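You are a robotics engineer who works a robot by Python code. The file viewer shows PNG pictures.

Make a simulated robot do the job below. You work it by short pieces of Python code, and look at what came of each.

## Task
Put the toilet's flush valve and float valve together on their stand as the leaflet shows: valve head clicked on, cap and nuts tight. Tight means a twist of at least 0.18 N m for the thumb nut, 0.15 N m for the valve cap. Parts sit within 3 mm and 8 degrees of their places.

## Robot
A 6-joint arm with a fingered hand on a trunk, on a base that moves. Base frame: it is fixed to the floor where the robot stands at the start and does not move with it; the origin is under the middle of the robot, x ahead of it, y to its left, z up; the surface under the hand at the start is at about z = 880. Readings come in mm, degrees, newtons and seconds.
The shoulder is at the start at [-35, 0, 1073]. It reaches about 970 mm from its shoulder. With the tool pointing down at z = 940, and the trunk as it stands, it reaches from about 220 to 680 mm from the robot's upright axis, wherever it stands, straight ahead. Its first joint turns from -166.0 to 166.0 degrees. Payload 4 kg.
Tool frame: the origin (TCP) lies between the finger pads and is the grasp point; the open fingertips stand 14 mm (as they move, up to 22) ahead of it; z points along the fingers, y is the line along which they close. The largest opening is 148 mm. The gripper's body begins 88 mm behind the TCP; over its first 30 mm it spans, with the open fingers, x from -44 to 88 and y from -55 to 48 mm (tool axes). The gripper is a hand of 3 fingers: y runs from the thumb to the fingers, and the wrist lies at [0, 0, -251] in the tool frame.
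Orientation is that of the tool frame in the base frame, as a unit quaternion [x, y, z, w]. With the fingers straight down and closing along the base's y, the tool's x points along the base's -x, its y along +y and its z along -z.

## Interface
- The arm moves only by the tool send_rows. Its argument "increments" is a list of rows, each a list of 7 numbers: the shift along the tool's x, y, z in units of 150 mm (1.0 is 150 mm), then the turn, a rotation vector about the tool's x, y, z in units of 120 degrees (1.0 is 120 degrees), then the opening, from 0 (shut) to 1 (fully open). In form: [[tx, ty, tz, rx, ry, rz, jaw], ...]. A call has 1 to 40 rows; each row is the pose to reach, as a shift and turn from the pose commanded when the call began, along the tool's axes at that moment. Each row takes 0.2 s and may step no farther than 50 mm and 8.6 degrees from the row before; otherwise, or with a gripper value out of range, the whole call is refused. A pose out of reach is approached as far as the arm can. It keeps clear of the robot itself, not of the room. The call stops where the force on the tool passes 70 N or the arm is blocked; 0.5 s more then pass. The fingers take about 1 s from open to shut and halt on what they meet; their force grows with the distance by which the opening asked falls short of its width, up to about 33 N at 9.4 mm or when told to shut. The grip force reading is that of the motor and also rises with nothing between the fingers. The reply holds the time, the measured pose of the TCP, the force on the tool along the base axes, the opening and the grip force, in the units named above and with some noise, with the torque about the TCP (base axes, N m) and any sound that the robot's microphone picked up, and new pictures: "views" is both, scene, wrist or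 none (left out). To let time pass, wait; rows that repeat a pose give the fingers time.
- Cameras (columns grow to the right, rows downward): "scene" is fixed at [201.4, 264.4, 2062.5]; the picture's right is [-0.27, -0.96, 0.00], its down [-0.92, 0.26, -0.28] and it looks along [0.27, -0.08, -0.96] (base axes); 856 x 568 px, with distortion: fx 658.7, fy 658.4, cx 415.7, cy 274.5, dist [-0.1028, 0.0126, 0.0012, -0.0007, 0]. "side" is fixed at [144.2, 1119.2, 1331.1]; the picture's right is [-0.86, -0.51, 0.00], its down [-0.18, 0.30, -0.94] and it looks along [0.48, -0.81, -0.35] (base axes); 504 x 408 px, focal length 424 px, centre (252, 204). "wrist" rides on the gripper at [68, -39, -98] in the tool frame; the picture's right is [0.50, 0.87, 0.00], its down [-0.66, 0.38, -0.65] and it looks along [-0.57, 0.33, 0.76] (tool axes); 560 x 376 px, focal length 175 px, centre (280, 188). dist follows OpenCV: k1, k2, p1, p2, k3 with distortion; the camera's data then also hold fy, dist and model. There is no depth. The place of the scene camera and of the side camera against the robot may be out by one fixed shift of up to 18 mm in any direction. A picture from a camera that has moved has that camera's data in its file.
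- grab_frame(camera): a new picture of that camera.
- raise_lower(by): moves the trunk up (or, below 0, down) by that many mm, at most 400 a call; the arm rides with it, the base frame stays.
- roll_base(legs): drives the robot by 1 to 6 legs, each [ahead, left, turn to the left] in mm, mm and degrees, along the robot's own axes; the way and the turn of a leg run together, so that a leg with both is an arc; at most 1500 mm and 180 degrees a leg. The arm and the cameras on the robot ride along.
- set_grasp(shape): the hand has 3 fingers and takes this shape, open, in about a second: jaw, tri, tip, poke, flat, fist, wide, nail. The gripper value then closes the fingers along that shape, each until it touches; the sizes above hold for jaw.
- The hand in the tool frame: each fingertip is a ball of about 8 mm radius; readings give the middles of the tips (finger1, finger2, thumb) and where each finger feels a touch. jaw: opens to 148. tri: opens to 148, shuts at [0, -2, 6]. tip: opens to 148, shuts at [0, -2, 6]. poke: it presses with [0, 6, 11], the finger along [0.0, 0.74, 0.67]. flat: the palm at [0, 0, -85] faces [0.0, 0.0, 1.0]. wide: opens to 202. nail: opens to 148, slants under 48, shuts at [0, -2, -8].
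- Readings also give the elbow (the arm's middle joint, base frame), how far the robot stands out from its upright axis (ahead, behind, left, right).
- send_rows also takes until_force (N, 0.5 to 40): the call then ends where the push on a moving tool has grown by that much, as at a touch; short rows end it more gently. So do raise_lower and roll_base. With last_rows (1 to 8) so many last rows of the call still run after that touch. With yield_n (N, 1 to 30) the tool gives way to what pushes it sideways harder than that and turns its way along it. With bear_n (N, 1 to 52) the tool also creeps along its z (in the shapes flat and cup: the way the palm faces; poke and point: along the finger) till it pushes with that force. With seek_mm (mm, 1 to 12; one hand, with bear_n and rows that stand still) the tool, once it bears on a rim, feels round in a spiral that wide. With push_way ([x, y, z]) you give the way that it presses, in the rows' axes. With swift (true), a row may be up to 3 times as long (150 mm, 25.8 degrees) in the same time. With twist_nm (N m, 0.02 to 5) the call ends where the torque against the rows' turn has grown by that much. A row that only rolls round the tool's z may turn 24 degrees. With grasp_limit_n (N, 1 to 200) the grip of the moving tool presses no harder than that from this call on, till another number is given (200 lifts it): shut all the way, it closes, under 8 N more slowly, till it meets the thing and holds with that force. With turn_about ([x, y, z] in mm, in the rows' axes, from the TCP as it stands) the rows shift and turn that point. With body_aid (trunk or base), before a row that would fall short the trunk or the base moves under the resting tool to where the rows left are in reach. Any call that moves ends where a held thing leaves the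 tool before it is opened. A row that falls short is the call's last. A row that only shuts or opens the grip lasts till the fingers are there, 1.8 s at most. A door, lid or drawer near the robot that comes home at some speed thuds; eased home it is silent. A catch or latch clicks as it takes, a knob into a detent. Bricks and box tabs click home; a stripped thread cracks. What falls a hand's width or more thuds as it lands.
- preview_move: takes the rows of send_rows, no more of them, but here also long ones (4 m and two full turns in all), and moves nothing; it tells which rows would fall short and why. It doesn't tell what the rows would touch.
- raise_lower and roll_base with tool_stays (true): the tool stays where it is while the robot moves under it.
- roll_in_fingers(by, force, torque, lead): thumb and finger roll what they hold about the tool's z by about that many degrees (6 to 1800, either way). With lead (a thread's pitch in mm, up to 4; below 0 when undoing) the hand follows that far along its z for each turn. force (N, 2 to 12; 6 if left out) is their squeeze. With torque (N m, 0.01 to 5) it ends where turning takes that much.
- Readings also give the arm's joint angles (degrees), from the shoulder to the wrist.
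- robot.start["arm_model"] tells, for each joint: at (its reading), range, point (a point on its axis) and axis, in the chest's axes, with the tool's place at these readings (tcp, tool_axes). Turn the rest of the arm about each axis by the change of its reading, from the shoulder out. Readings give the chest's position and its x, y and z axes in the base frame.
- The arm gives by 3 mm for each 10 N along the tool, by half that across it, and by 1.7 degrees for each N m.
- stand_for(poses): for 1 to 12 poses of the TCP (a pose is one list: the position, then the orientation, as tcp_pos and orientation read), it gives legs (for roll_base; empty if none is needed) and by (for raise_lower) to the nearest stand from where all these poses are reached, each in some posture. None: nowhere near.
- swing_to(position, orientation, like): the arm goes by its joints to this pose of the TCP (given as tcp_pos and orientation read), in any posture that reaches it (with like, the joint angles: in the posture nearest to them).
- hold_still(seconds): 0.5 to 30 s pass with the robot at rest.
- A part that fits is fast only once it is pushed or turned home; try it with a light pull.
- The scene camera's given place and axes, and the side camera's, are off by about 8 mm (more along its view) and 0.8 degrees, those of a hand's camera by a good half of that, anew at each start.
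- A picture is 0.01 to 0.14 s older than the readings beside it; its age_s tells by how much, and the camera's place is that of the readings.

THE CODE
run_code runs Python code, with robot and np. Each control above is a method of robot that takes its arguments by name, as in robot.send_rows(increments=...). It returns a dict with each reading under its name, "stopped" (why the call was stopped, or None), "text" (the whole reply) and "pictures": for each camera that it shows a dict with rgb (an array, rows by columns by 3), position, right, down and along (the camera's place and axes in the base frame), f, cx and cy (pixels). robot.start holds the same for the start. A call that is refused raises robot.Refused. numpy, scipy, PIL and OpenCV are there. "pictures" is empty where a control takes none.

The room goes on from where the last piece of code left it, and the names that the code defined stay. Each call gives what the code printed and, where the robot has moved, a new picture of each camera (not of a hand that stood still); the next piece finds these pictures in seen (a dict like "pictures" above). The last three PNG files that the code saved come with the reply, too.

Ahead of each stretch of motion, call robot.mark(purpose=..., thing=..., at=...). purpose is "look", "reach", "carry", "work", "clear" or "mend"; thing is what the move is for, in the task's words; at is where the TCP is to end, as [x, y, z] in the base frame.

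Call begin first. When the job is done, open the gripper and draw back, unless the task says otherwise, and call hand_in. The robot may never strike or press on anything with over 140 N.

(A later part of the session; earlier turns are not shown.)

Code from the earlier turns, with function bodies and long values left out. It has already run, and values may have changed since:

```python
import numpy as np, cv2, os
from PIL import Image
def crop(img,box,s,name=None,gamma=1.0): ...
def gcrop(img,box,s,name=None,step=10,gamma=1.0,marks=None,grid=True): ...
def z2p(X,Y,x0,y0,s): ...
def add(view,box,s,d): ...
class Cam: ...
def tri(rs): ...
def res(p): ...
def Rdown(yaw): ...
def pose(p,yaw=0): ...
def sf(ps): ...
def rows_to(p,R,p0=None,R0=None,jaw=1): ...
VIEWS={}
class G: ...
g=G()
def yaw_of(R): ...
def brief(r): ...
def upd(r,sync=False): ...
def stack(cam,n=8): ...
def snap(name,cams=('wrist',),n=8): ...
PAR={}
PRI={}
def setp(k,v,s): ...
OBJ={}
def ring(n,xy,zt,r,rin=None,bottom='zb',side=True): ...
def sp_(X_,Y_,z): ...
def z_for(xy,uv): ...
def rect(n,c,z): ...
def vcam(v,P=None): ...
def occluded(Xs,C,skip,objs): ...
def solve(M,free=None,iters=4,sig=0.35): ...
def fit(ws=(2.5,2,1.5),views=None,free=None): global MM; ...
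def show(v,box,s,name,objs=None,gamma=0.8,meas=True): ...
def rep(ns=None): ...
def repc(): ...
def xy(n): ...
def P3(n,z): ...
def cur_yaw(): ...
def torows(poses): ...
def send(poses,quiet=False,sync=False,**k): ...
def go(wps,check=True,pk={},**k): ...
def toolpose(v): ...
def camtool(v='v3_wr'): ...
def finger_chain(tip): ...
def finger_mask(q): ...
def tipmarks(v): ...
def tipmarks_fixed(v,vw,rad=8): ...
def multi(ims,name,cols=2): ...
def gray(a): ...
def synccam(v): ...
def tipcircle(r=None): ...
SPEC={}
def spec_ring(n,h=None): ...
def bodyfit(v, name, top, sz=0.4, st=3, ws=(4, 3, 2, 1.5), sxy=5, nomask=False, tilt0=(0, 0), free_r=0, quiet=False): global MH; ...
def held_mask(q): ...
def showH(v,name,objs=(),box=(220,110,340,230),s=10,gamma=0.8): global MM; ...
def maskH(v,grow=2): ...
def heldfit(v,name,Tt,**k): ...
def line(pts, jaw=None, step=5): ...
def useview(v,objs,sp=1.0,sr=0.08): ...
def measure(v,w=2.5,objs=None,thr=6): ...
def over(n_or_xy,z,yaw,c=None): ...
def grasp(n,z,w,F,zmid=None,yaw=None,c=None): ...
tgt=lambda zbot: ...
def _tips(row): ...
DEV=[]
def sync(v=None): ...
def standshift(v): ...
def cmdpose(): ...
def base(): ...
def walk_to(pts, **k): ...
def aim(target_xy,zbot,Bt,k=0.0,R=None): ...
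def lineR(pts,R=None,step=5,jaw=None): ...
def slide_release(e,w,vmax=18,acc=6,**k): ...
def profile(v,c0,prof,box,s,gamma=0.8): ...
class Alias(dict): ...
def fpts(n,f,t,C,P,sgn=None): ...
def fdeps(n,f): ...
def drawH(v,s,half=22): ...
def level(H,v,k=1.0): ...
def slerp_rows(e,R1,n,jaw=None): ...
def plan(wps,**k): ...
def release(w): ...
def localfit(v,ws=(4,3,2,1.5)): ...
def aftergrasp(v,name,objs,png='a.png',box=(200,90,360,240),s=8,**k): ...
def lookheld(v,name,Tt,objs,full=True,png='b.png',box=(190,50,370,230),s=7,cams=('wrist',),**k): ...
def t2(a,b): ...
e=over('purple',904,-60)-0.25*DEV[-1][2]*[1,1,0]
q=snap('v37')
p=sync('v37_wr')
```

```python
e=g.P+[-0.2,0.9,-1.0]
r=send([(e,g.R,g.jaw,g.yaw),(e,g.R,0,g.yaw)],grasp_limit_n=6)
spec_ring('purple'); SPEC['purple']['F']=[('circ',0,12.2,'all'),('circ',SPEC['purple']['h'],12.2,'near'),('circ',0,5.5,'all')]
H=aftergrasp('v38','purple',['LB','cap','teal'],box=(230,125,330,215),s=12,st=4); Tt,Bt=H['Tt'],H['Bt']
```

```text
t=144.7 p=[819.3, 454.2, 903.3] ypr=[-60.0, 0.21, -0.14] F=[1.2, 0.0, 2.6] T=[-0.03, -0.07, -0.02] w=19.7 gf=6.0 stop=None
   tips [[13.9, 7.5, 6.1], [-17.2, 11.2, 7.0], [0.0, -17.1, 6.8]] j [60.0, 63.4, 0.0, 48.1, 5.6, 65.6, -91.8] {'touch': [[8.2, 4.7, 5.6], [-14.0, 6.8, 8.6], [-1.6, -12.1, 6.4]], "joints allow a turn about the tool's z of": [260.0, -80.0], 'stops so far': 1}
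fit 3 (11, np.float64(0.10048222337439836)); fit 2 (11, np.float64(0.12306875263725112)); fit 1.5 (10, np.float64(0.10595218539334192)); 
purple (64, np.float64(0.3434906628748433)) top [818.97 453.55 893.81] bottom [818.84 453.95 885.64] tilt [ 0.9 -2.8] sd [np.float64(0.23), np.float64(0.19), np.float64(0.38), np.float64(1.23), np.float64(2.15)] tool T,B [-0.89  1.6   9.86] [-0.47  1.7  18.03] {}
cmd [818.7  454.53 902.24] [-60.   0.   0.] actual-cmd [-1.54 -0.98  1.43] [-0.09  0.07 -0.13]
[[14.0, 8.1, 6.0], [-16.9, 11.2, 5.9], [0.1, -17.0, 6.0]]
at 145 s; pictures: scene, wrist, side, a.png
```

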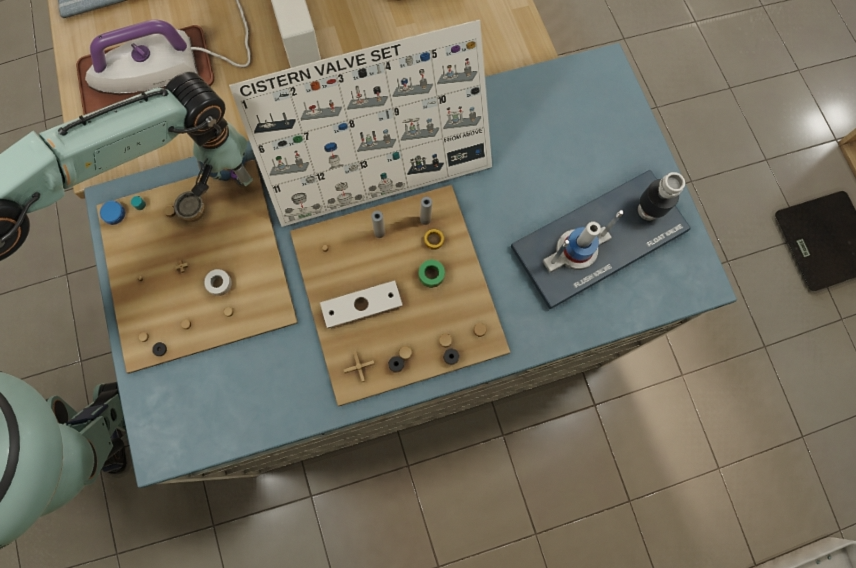

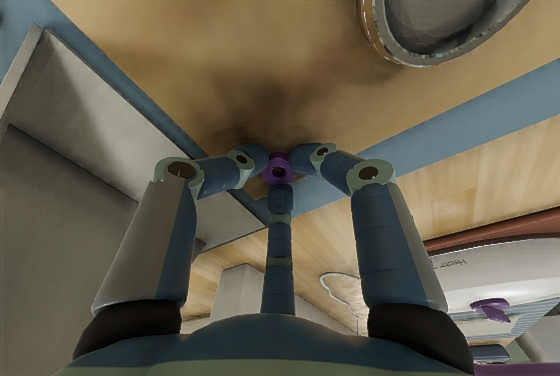

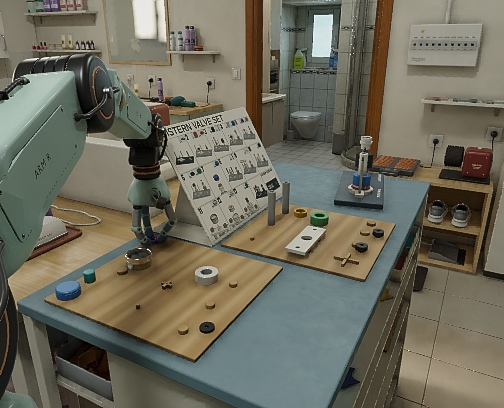

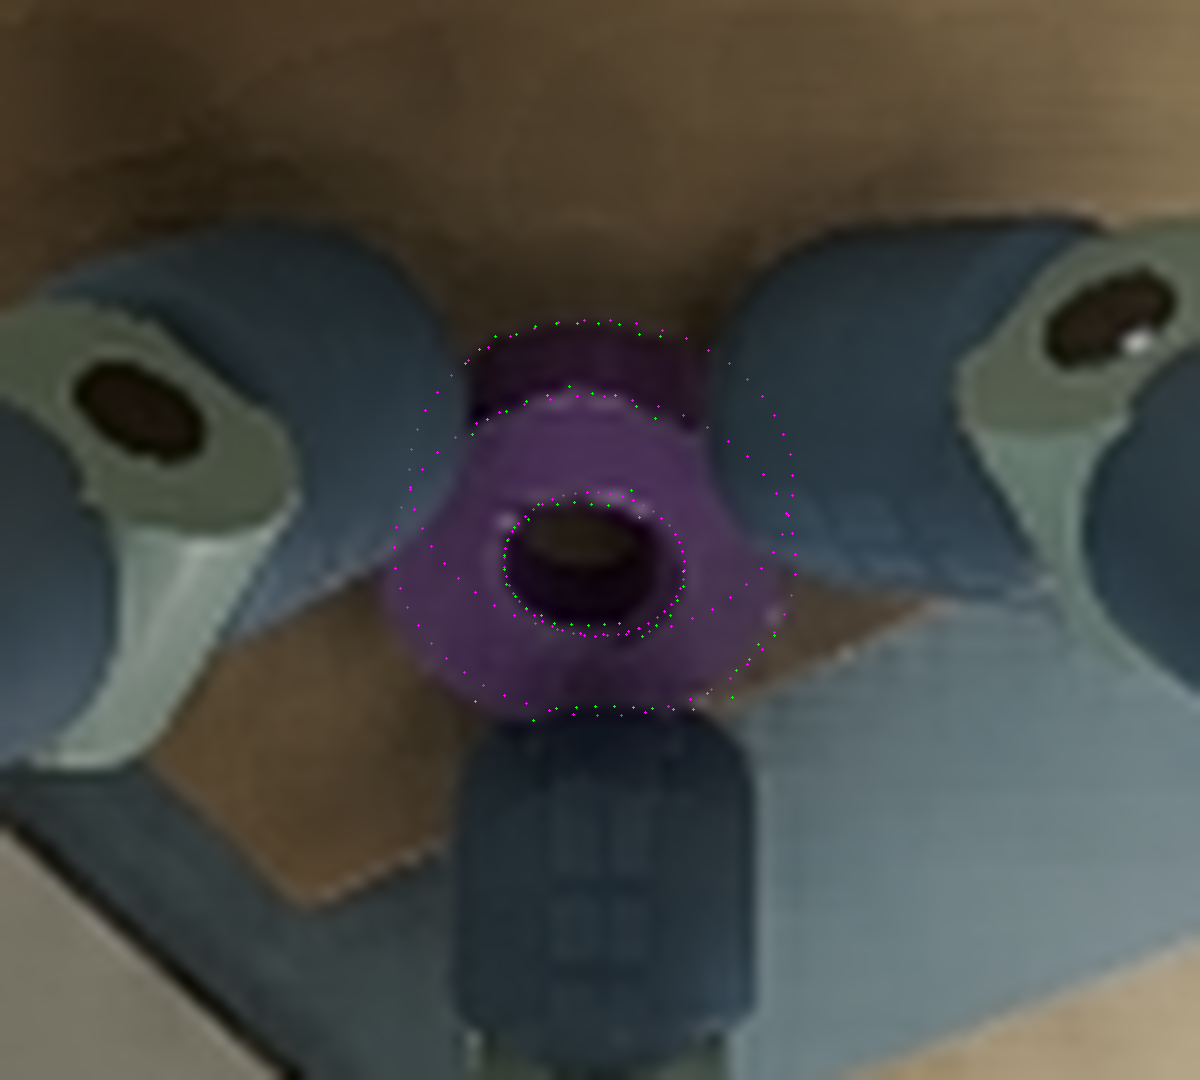

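```python
PRI['zb']=(885.7,0.05)
robot.mark(purpose='carry',thing='purple valve seat into the valve head',at=[542,-289,1053])
p0=g.P.copy(); ps=[(p0+[0,0,z],g.R,0,g.yaw) for z in (3,8,15,24)]
Pk=g.P; g.P=ps[-1][0]; ps+=plan([(p0+[0,12,70],-60,0,40),([815,545,1085],-60,0)],vmax=34,acc=11); g.P=Pk
r=send(ps)
q=snap('v39'); useview('v39_wr',['LB','cap','teal']); localfit('v39_wr')
H=heldfit('v39_wr','purple',Tt,st=4); showH('v39_wr','a.png',box=(230,125,330,215),s=12)
```

```text
t=147.6 p=[816.3, 545.4, 1086.3] ypr=[-60.0, 0.04, 0.16] F=[0.8, -1.4, -1.0] T=[-0.02, -0.02, 0.0] w=18.6 gf=4.8 stop=None
   tips [[13.9, 7.5, 6.1], [-17.1, 10.0, 6.4], [-1.0, -18.0, 6.4]] j [57.4, 36.8, 0.0, 68.2, 5.5, 71.9, -88.6] {'touch': [[9.1, 5.0, 6.6], [-13.3, 5.5, 7.6], [-0.7, -12.1, 7.3]], "joints allow a turn about the tool's z of": [260.0, -80.0], 'stops so far': 1}
fit 4 (136, np.float64(0.21125013903359646)); fit 3 (136, np.float64(0.17151799556825925)); fit 2 (134, np.float64(0.1607067909725413)); fit 1.5 (134, np.float64(0.16201640639603054)); 
purple (69, np.float64(0.24082520841413182)) top [ 816.91  544.11 1076.21] bottom [ 816.89  544.4  1068.04] tilt [ 0.2 -2. ] sd [np.float64(0.2), np.float64(0.17), np.float64(0.33), np.float64(1.08), np.float64(1.24)] tool T,B [-1.44  0.72  9.93] [-1.2   0.83 18.1 ] {}
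at 148 s; pictures: scene, wrist, side, a.png
```

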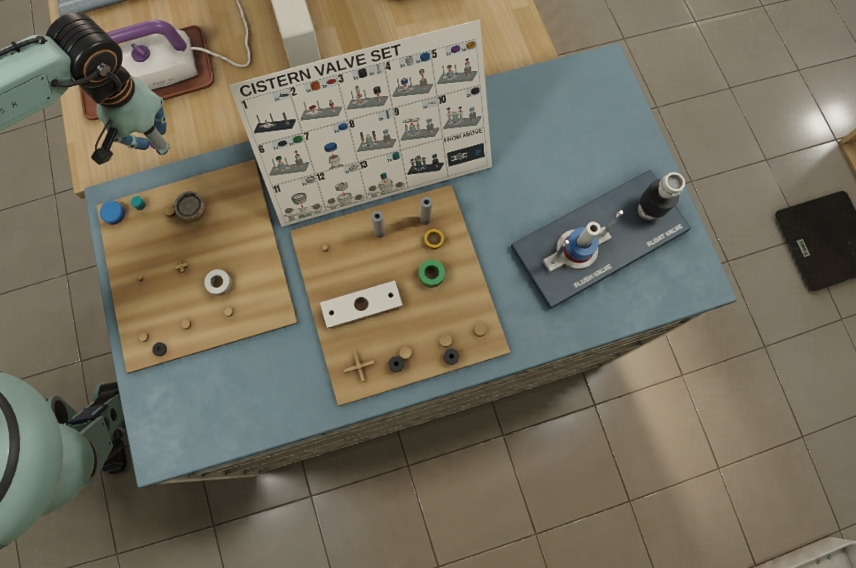

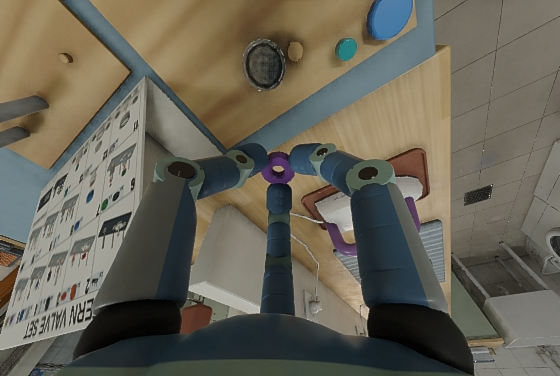

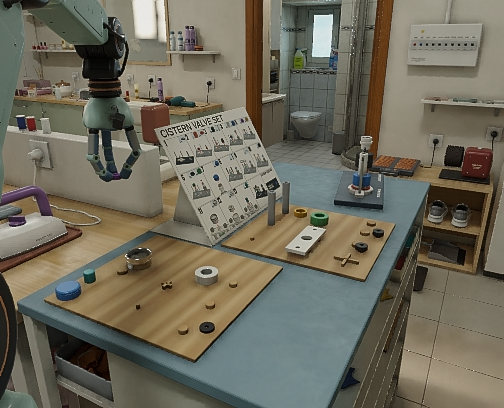

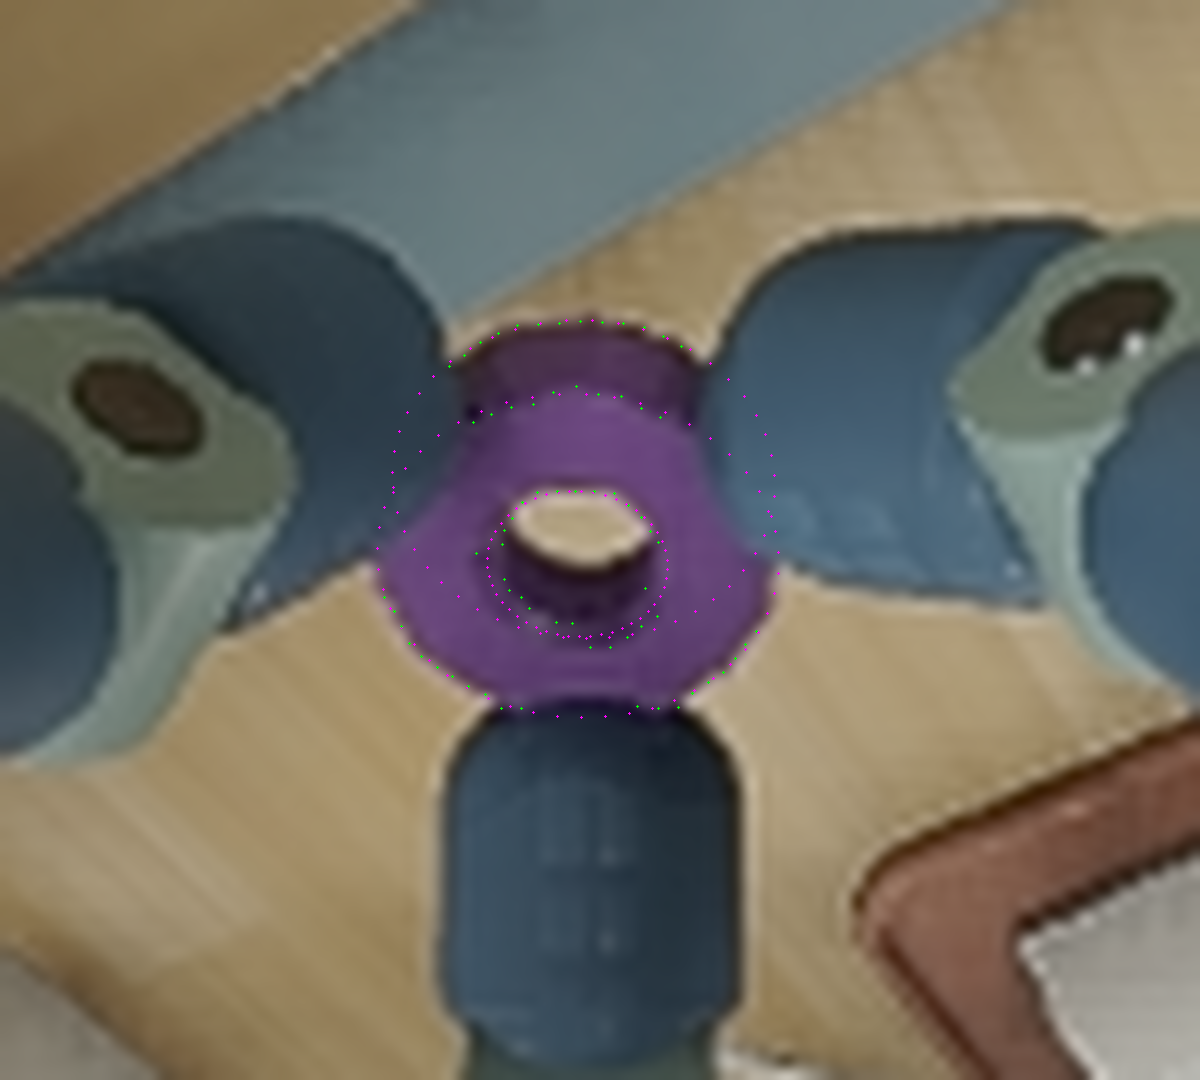

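```python
Tt,Bt=H['Tt'],H['Bt']
r=walk_to([(70,1030),(8,950),(35,75)])
assert g.r['gripper_force']>3 and g.r['width']>15
q=snap('v40'); H=heldfit('v40_wr','purple',Tt,st=4); Tt,Bt=H['Tt'],H['Bt']
go([(aim(xy('hd'),1066,Bt,R=Rdown(-60)),-60,0,20),(aim(xy('hd'),1058,Bt,R=Rdown(-60)),-60,0)],pk=dict(vmax=30,acc=7))
ring('bl2',xy('pin'),950,26.5,None,bottom=None); setp('bl2.zl',921,1); OBJ['bl2']['solid']=[('bl2.zl','bl2.z','bl2.r')]
ST4=['rodR','rodL','seat','stand','flo','tb','hd','bl2']
H=lookheld('v41','purple',Tt,ST4,box=(230,90,330,215),s=11,st=4); rep(['hd'])
```

```text
t=158.9 p=[325.3, -422.6, 1085.9] ypr=[-61.44, -0.06, 0.1] F=[-0.4, 0.6, 1.3] T=[-0.03, -0.02, 0.0] w=17.9 gf=5.9 stop=None
   tips [[14.5, 7.4, 6.2], [-16.5, 11.1, 6.4], [0.0, -16.9, 6.4]] j [57.4, 37.0, 0.0, 67.9, 5.5, 72.1, -88.6] {'touch': [[9.8, 5.8, 5.3], [-12.2, 6.4, 6.7], [-0.6, -11.6, 8.0]], 'stops so far': 1}
base [ 7.9 84.6 -0.9] [-295.0, 21.0]
purple (72, np.float64(0.2960816048348568)) top [ 324.96 -423.84 1076.79] bottom [ 325.59 -423.71 1068.64] tilt [-4.4 -0.9] sd [np.float64(0.2), np.float64(0.17), np.float64(0.33), np.float64(1.22), np.float64(1.43)] tool T,B [-0.53  0.81  9.67] [-0.73  1.41 17.83] {}
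t=162.1 p=[539.7, -288.3, 1076.4] ypr=[-60.0, -0.04, -0.16] F=[-0.9, 0.2, -0.2] T=[-0.04, 0.0, 0.01] w=18.0 gf=6.1 stop=None
   tips [[14.5, 9.4, 6.4], [-17.1, 9.3, 5.5], [0.0, -16.9, 6.4]] j [34.4, 47.1, 0.0, 47.7, 3.4, 80.0, -65.9] {'touch': [[9.0, 5.0, 7.3], [-13.1, 6.7, 6.8], [-1.0, -12.5, 9.6]], "joints allow a turn about the tool's z of": [230.0, -100.0], 'stops so far': 1}
fit 4 (217, np.float64(0.26881804865141484)); fit 3 (214, np.float64(0.22816063188446223)); fit 2 (211, np.float64(0.21871471730835118)); fit 1.5 (207, np.float64(0.20059718319787126)); 
fit 2 (17813, np.float64(0.1857910887658019)); fit 1.5 (17496, np.float64(0.17929224445866287)); 
cmd [ 540.62 -289.23 1075.53] [-5.999e+01 -0.000e+00  2.000e-02] actual-cmd [-1.51 -0.7   0.13] [-0.05 -0.16 -0.15]
purple (78, np.float64(0.3178065379004835)) top [ 540.09 -290.19 1066.05] bottom [ 540.51 -290.08 1057.88] tilt [-2.9 -0.8] sd [np.float64(0.2), np.float64(0.16), np.float64(0.34), np.float64(1.17), np.float64(1.33)] tool T,B [-0.68  0.7   9.62] [-0.77  1.11 17.78] {}
hd x=542.1(0.4) y=-289.0(0.4) z=1033.4(0.3) r=17.7(0.1) ri=13.3(0.1) zl=997.0(1.0)
at 162 s; pictures: scene, wrist, side, b.png
```

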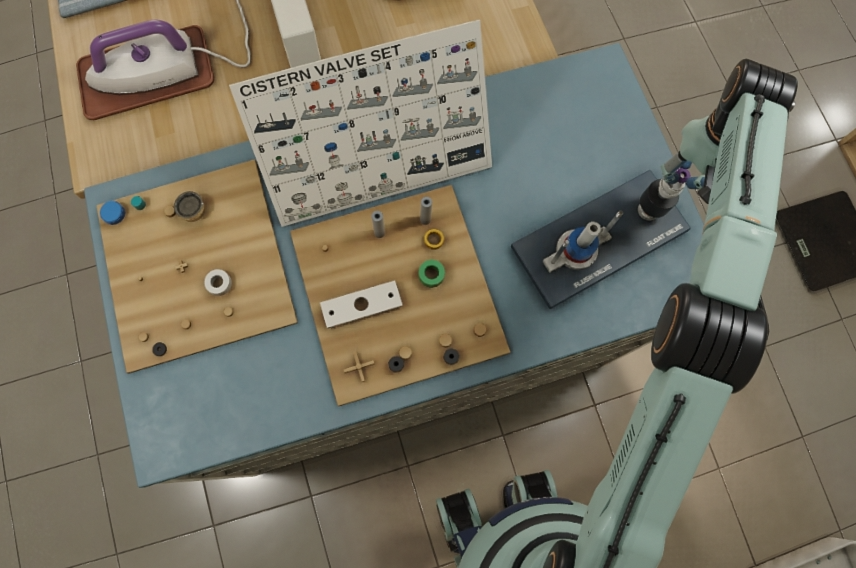

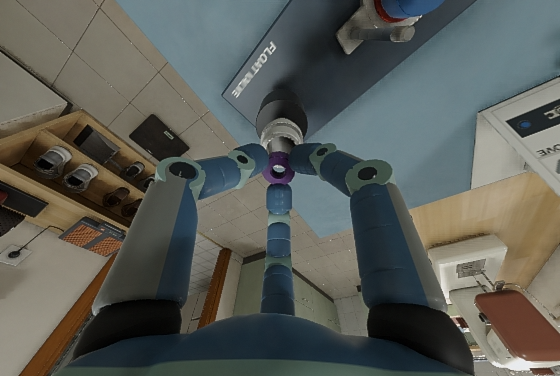

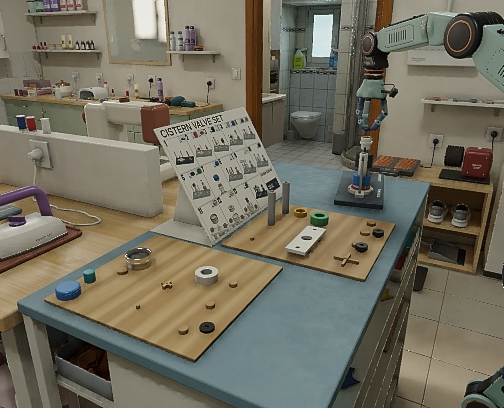

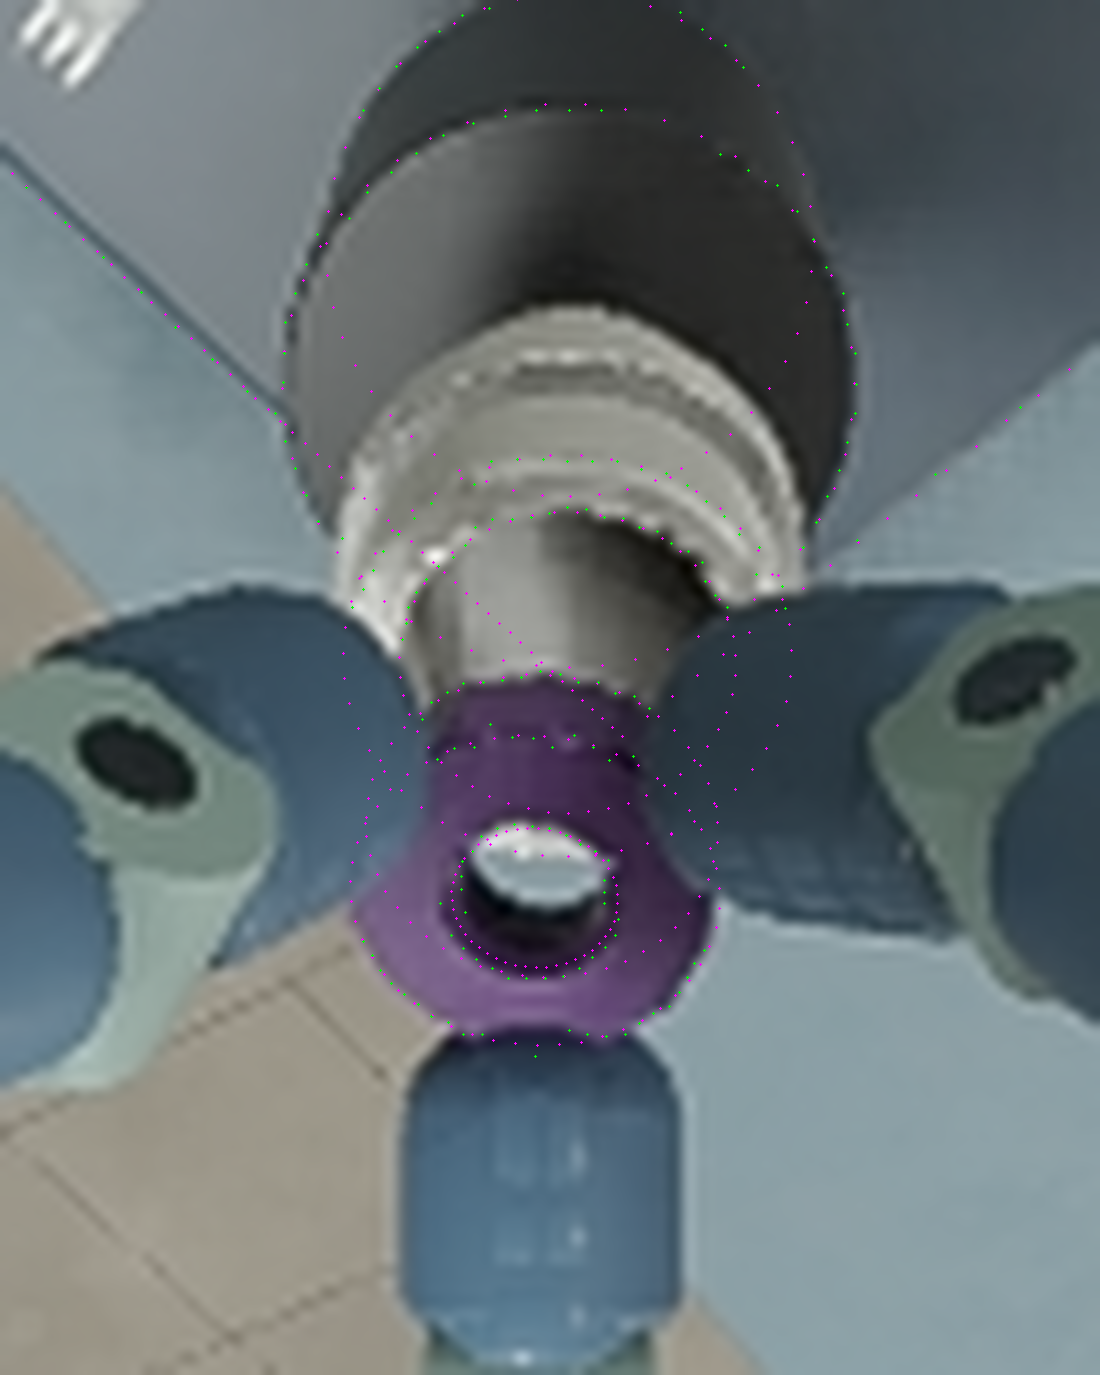

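```python
Tt,Bt=H['Tt'],H['Bt']
r=send(plan([(aim(xy('hd'),1044,Bt,0.5),-60,0,4),(aim(xy('hd'),1037,Bt,0.5),-60,0)],vmax=6,acc=3,vend=1))
H=lookheld('v42','purple',Tt,ST4,full=False,box=(240,110,320,200),s=14,st=2); print(xy('hd'))
```

```text
t=163.4 p=[541.1, -289.9, 1054.6] ypr=[-60.0, -0.04, -0.16] F=[-0.8, 0.7, 0.1] T=[0.01, -0.04, -0.04] w=18.4 gf=5.9 stop=None
   tips [[14.5, 9.4, 6.4], [-17.1, 9.3, 5.5], [0.0, -16.9, 6.4]] j [34.3, 47.9, 0.0, 49.6, 3.5, 77.4, -65.9] {'touch': [[9.0, 7.3, 5.4], [-12.8, 7.4, 6.9], [-1.4, -11.1, 7.9]], "joints allow a turn about the tool's z of": [230.0, -100.0], 'stops so far': 1}
fit 4 (181, np.float64(0.5672485095110182)); fit 3 (183, np.float64(0.3016074580029767)); fit 2 (175, np.float64(0.23615142373729486)); fit 1.5 (171, np.float64(0.21720184719579982)); 
cmd [ 541.64 -288.56 1055.02] [-6.e+01 -0.e+00 -1.e-02] actual-cmd [-0.84 -1.81  0.53] [ 0.01 -0.15 -0.13]
purple (73, np.float64(0.3830653660020382)) top [ 542.37 -290.31 1045.94] bottom [ 542.42 -290.4  1037.77] tilt [-0.3  0.6] sd [np.float64(0.21), np.float64(0.16), np.float64(0.34), np.float64(1.08), np.float64(1.2)] tool T,B [-0.7   1.38  9.62] [-0.77  1.36 17.8 ] {}
[ 542.13036725 -289.03846961]
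at 163 s; pictures: scene, wrist, side, b.png
```

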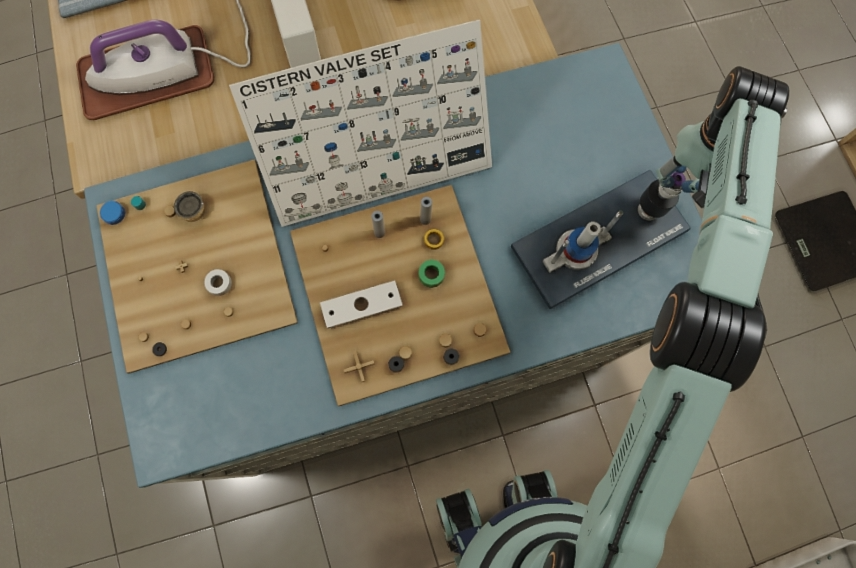

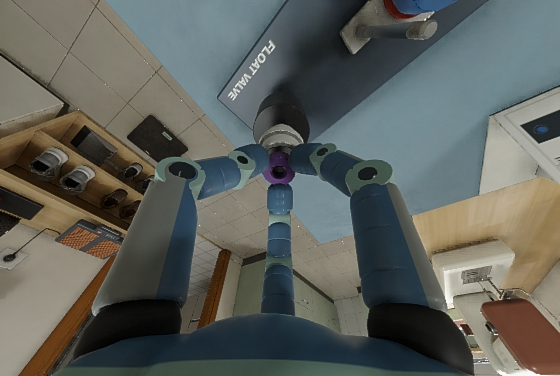

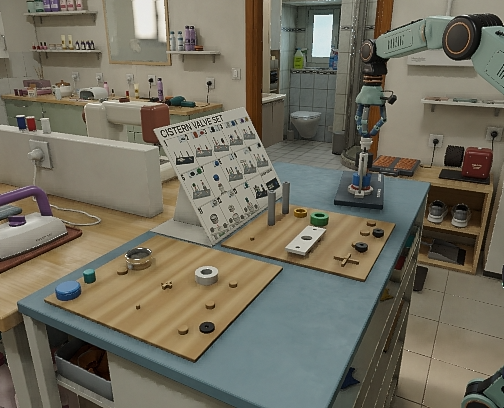

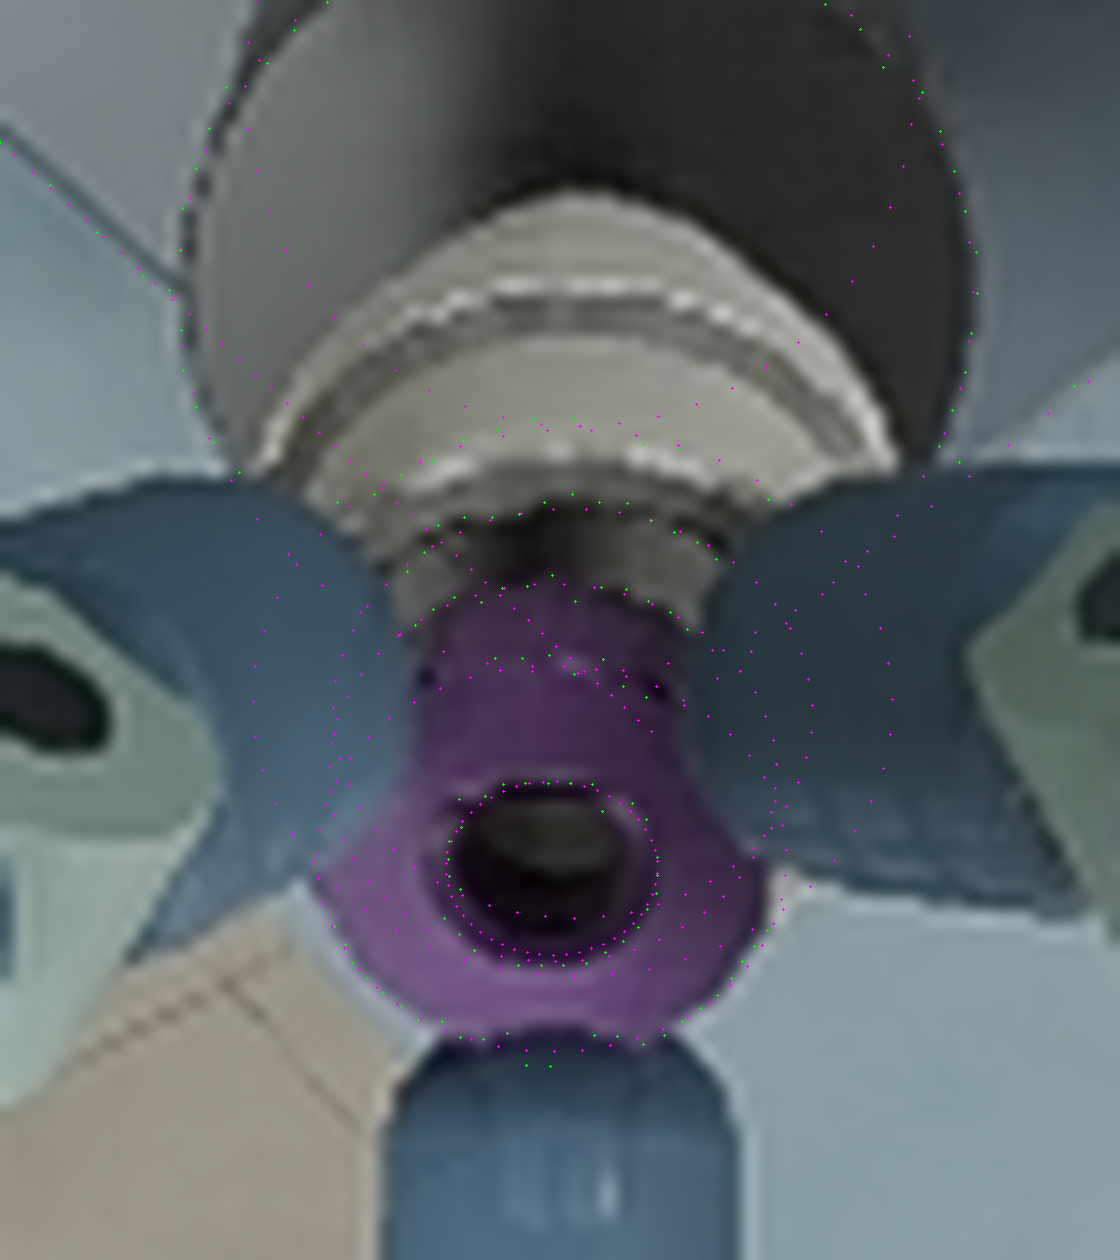

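```python
import inspect
gcrop(VIEWS['v42_wr']['rgb'],(220,110,340,230),9,'a.png',gamma=0.8,grid=False)
Image.fromarray(np.clip(VIEWS['v42_wr']['rgb'],0,255).astype(np.uint8)).resize((1120,752)).save('b.png')
print(SPEC['purple'] if 'purple' in SPEC else SPEC)
print({k:round(v,2) for k,v in PAR.items() if k.split('.')[0] in ('hd','purple','yellow','green','dia','cap','tb','bl2')})
```

```text
{'F': [('circ', 0, 12.2, 'all'), ('circ', np.float64(8.17887932087308), 12.2, 'near'), ('circ', 0, 5.5, 'all')], 'h': np.float64(8.17887932087308)}
{'green.x': np.float64(526.45), 'green.y': np.float64(143.15), 'green.z': np.float64(906.53), 'green.r': np.float64(23.5), 'green.ri': np.float64(12.7), 'yellow.x': np.float64(590.33), 'yellow.y': np.float64(120.96), 'yellow.z': np.float64(898.58), 'yellow.r': np.float64(17.84), 'yellow.ri': np.float64(12.69), 'purple.x': np.float64(817.78), 'purple.y': np.float64(452.84), 'purple.z': np.float64(893.89), 'purple.r': np.float64(12.22), 'purple.ri': np.float64(5.2), 'dia.x': np.float64(516.01), 'dia.y': np.float64(651.89), 'dia.z': np.float64(886.96), 'dia.r': np.float64(13.02), 'dia.ri': np.float64(2.49), 'cap.x': np.float64(798.92), 'cap.y': np.float64(700.24), 'cap.z': np.float64(901.62), 'cap.r': np.float64(21.64), 'tb.x': np.float64(501.35), 'tb.y': np.float64(-128.75), 'tb.z': np.float64(1017.04), 'tb.r': np.float64(11.73), 'tb.ri': np.float64(6.21), 'tb.zf': np.float64(920.0), 'hd.x': np.float64(542.13), 'hd.y': np.float64(-289.04), 'hd.z': np.float64(1033.44), 'hd.r': np.float64(17.73), 'hd.ri': np.float64(13.32), 'hd.zl': np.float64(997.0), 'bl2.x': np.float64(501.92), 'bl2.y': np.float64(-128.6), 'bl2.z': np.float64(949.4), 'bl2.r': np.float64(26.29), 'bl2.zl': np.float64(921.0)}
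at 163 s; pictures: a.png, b.png
```

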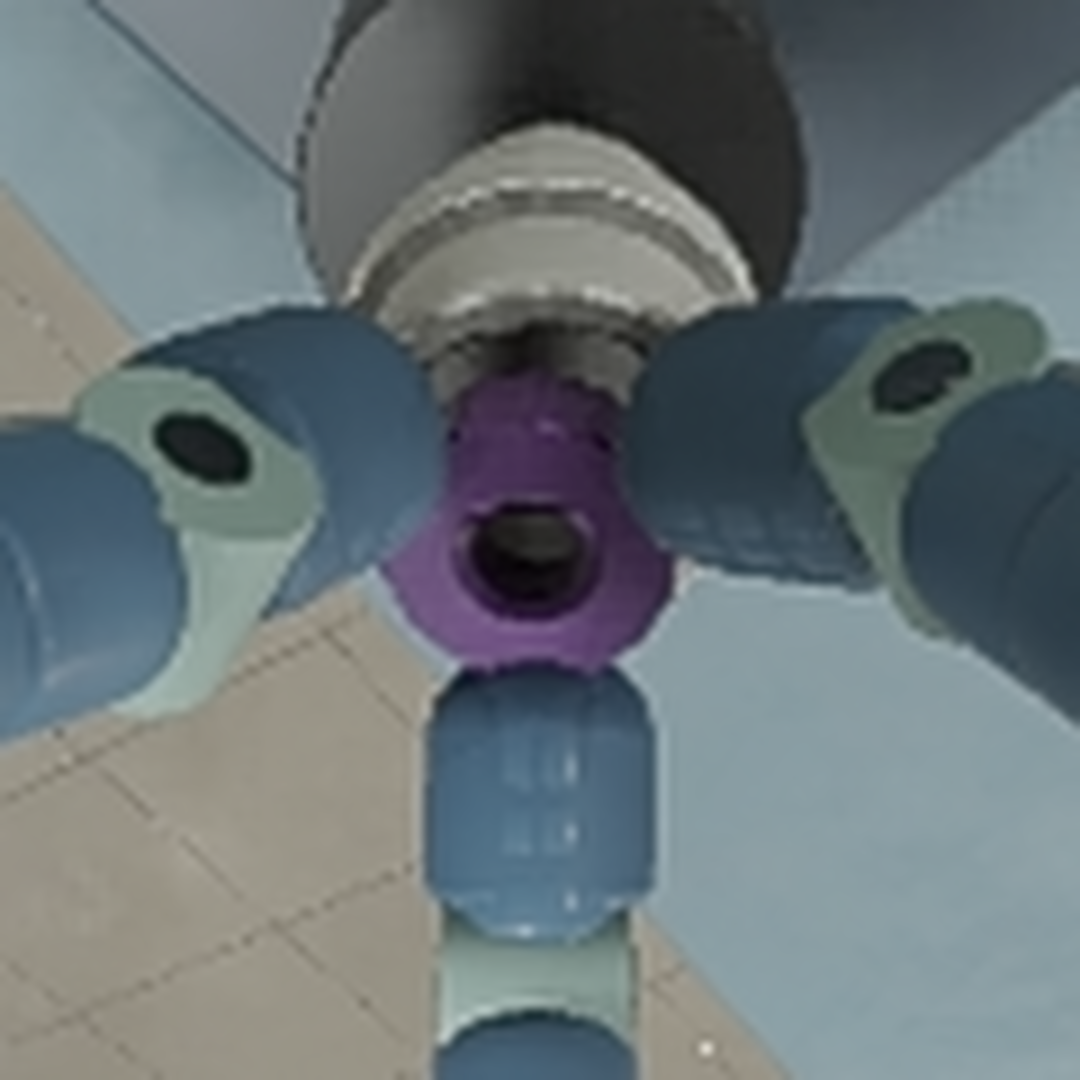

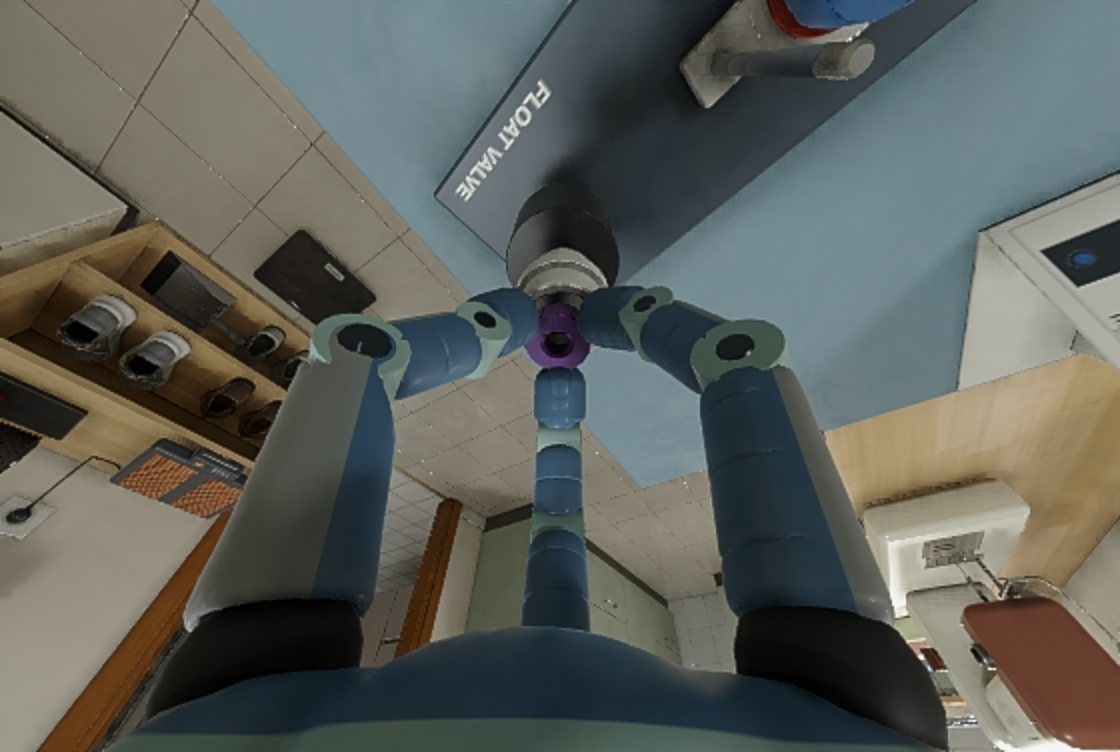

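```python
robot.mark(purpose='carry',thing='purple seat',at=[541.6,-287.0,1051.5])
r=send(lineR([(541.6,-287.0,1054.2),(541.6,-287.0,1051.5)],step=1),until_force=2.5)
H=lookheld('v43','purple',np.array([-0.77,1.2,9.6]),ST4,full=False,box=(220,110,340,230),s=9)
gcrop(VIEWS['v43_wr']['rgb'],(220,110,340,230),9,'a.png',gamma=0.8,grid=False)
```

```text
t=164.6 p=[542.0, -285.7, 1052.0] ypr=[-60.0, -0.14, -0.21] F=[0.4, -0.8, 1.4] T=[0.0, -0.01, 0.02] w=18.3 gf=5.8 stop=None
   tips [[14.5, 9.4, 6.4], [-17.1, 9.3, 5.5], [0.0, -16.9, 6.4]] j [34.1, 47.7, 0.0, 50.3, 3.4, 76.7, -65.7] {'touch': [[8.4, 5.7, 8.0], [-13.1, 7.2, 7.5], [-1.3, -12.3, 8.5]], "joints allow a turn about the tool's z of": [230.0, -100.0], 'stops so far': 1}
fit 4 (174, np.float64(0.3375258422836631)); fit 3 (176, np.float64(0.2600469437688922)); fit 2 (169, np.float64(0.19445863819392994)); fit 1.5 (164, np.float64(0.18377027026531623)); 
cmd [ 541.49 -286.86 1051.26] [-60.01   0.     0.  ] actual-cmd [-0.09 -1.66  1.49] [ 0.05 -0.17 -0.09]
purple (77, np.float64(0.4590340671843596)) top [ 542.76 -288.69 1043.18] bottom [ 542.98 -288.58 1035.  ] tilt [-1.5 -0.8] sd [np.float64(0.21), np.float64(0.17), np.float64(0.34), np.float64(1.34), np.float64(1.45)] tool T,B [-0.81  1.08  9.58] [-0.8   1.31 17.75] {}
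at 165 s; pictures: scene, wrist, side, b.png, a.png
```

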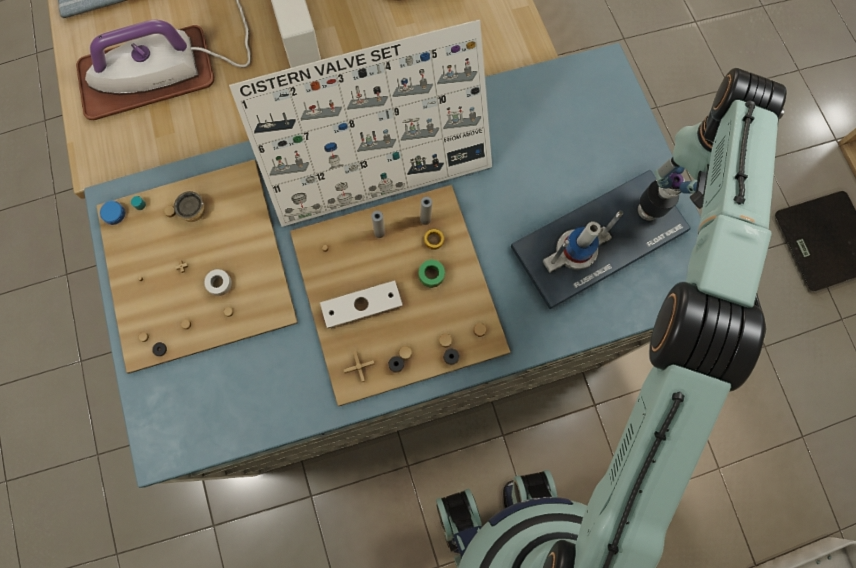

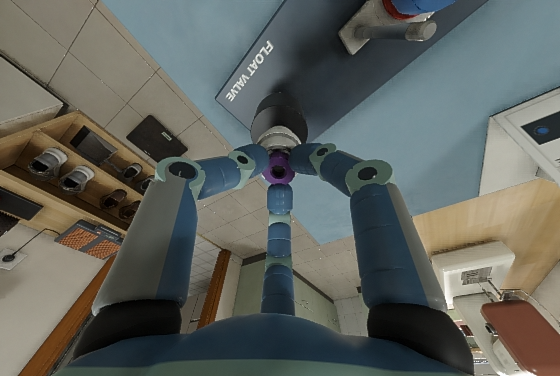

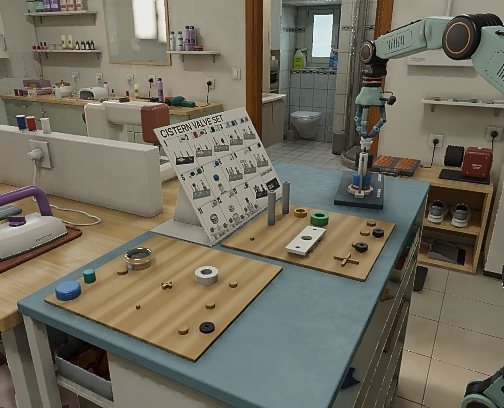

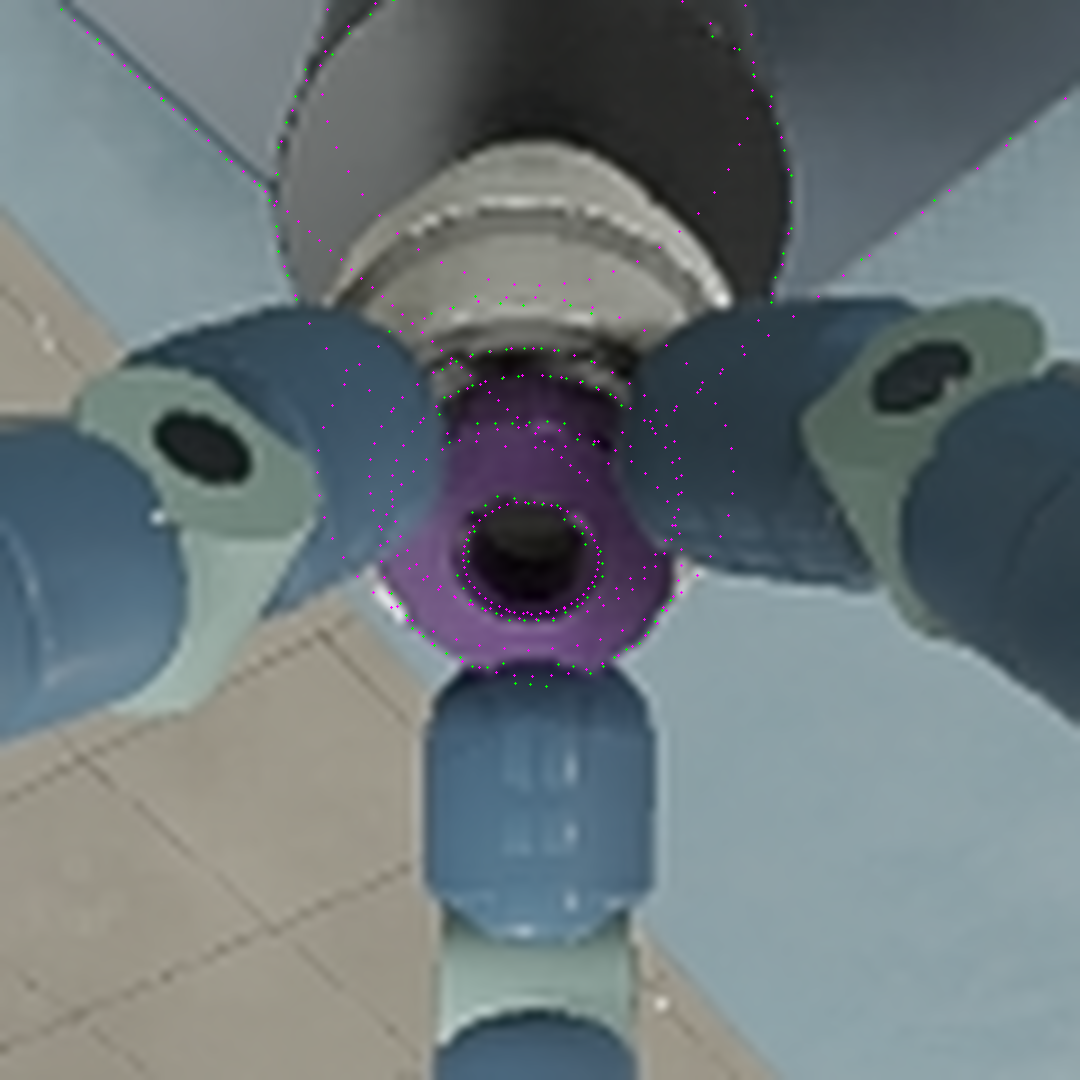

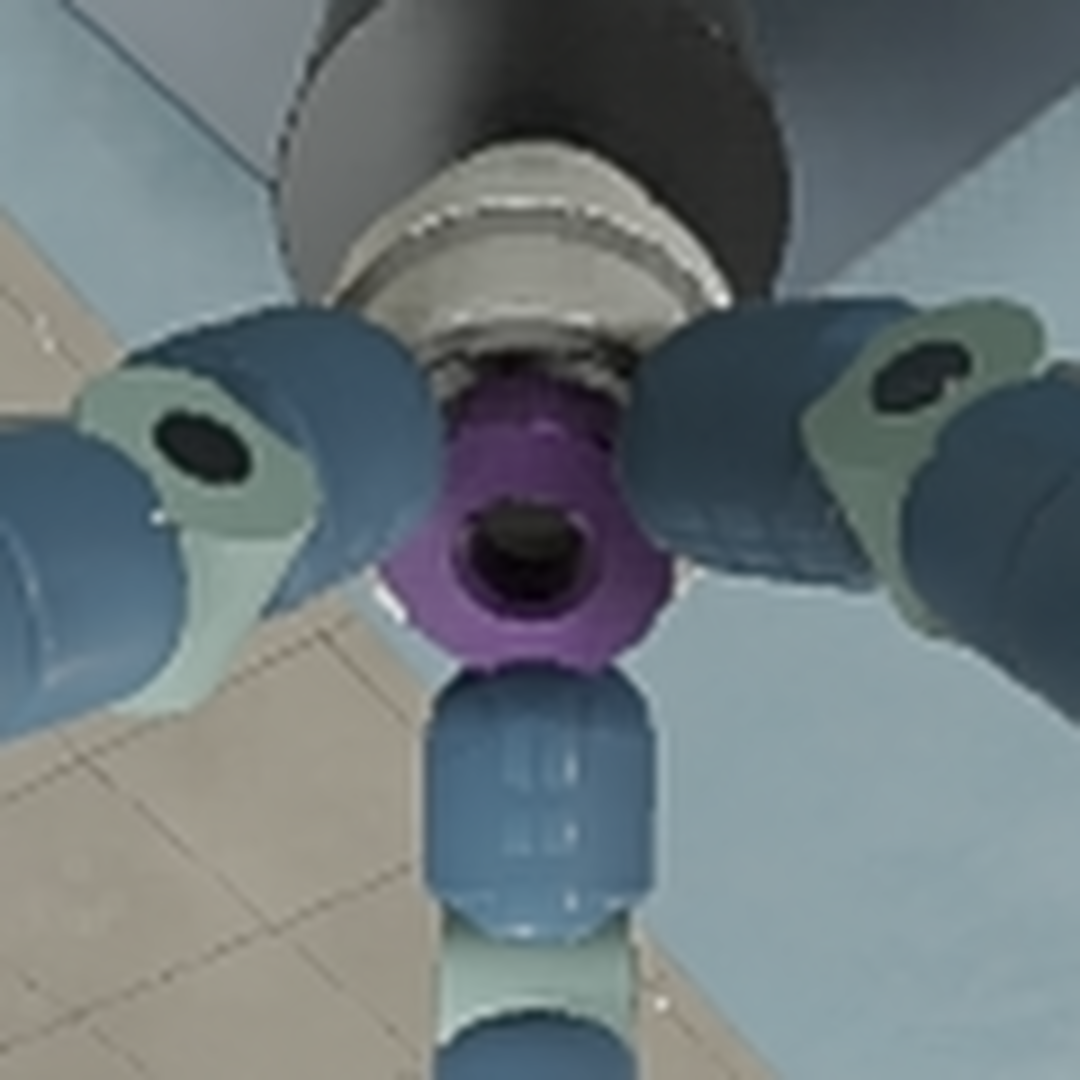

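```python
r=release(28)
snap('v44')
gcrop(VIEWS['v44_wr']['rgb'],(220,110,340,230),9,'a.png',gamma=0.8,grid=False)
```

```text
t=165.6 p=[541.0, -286.9, 1051.0] ypr=[-60.0, -0.04, -0.16] F=[0.1, -0.3, 0.1] T=[0.01, 0.03, -0.04] w=26.6 gf=0.1 stop=None
   tips [[18.2, 11.0, 5.6], [-20.2, 11.5, 7.0], [-0.1, -21.7, 5.7]] j [34.0, 47.7, 0.0, 50.5, 3.5, 76.6, -65.7] {'mean force': [-0.32, -0.14, 0.57], "joints allow a turn about the tool's z of": [230.0, -100.0], 'stops so far': 1}
at 166 s; pictures: scene, wrist, side, a.png
```

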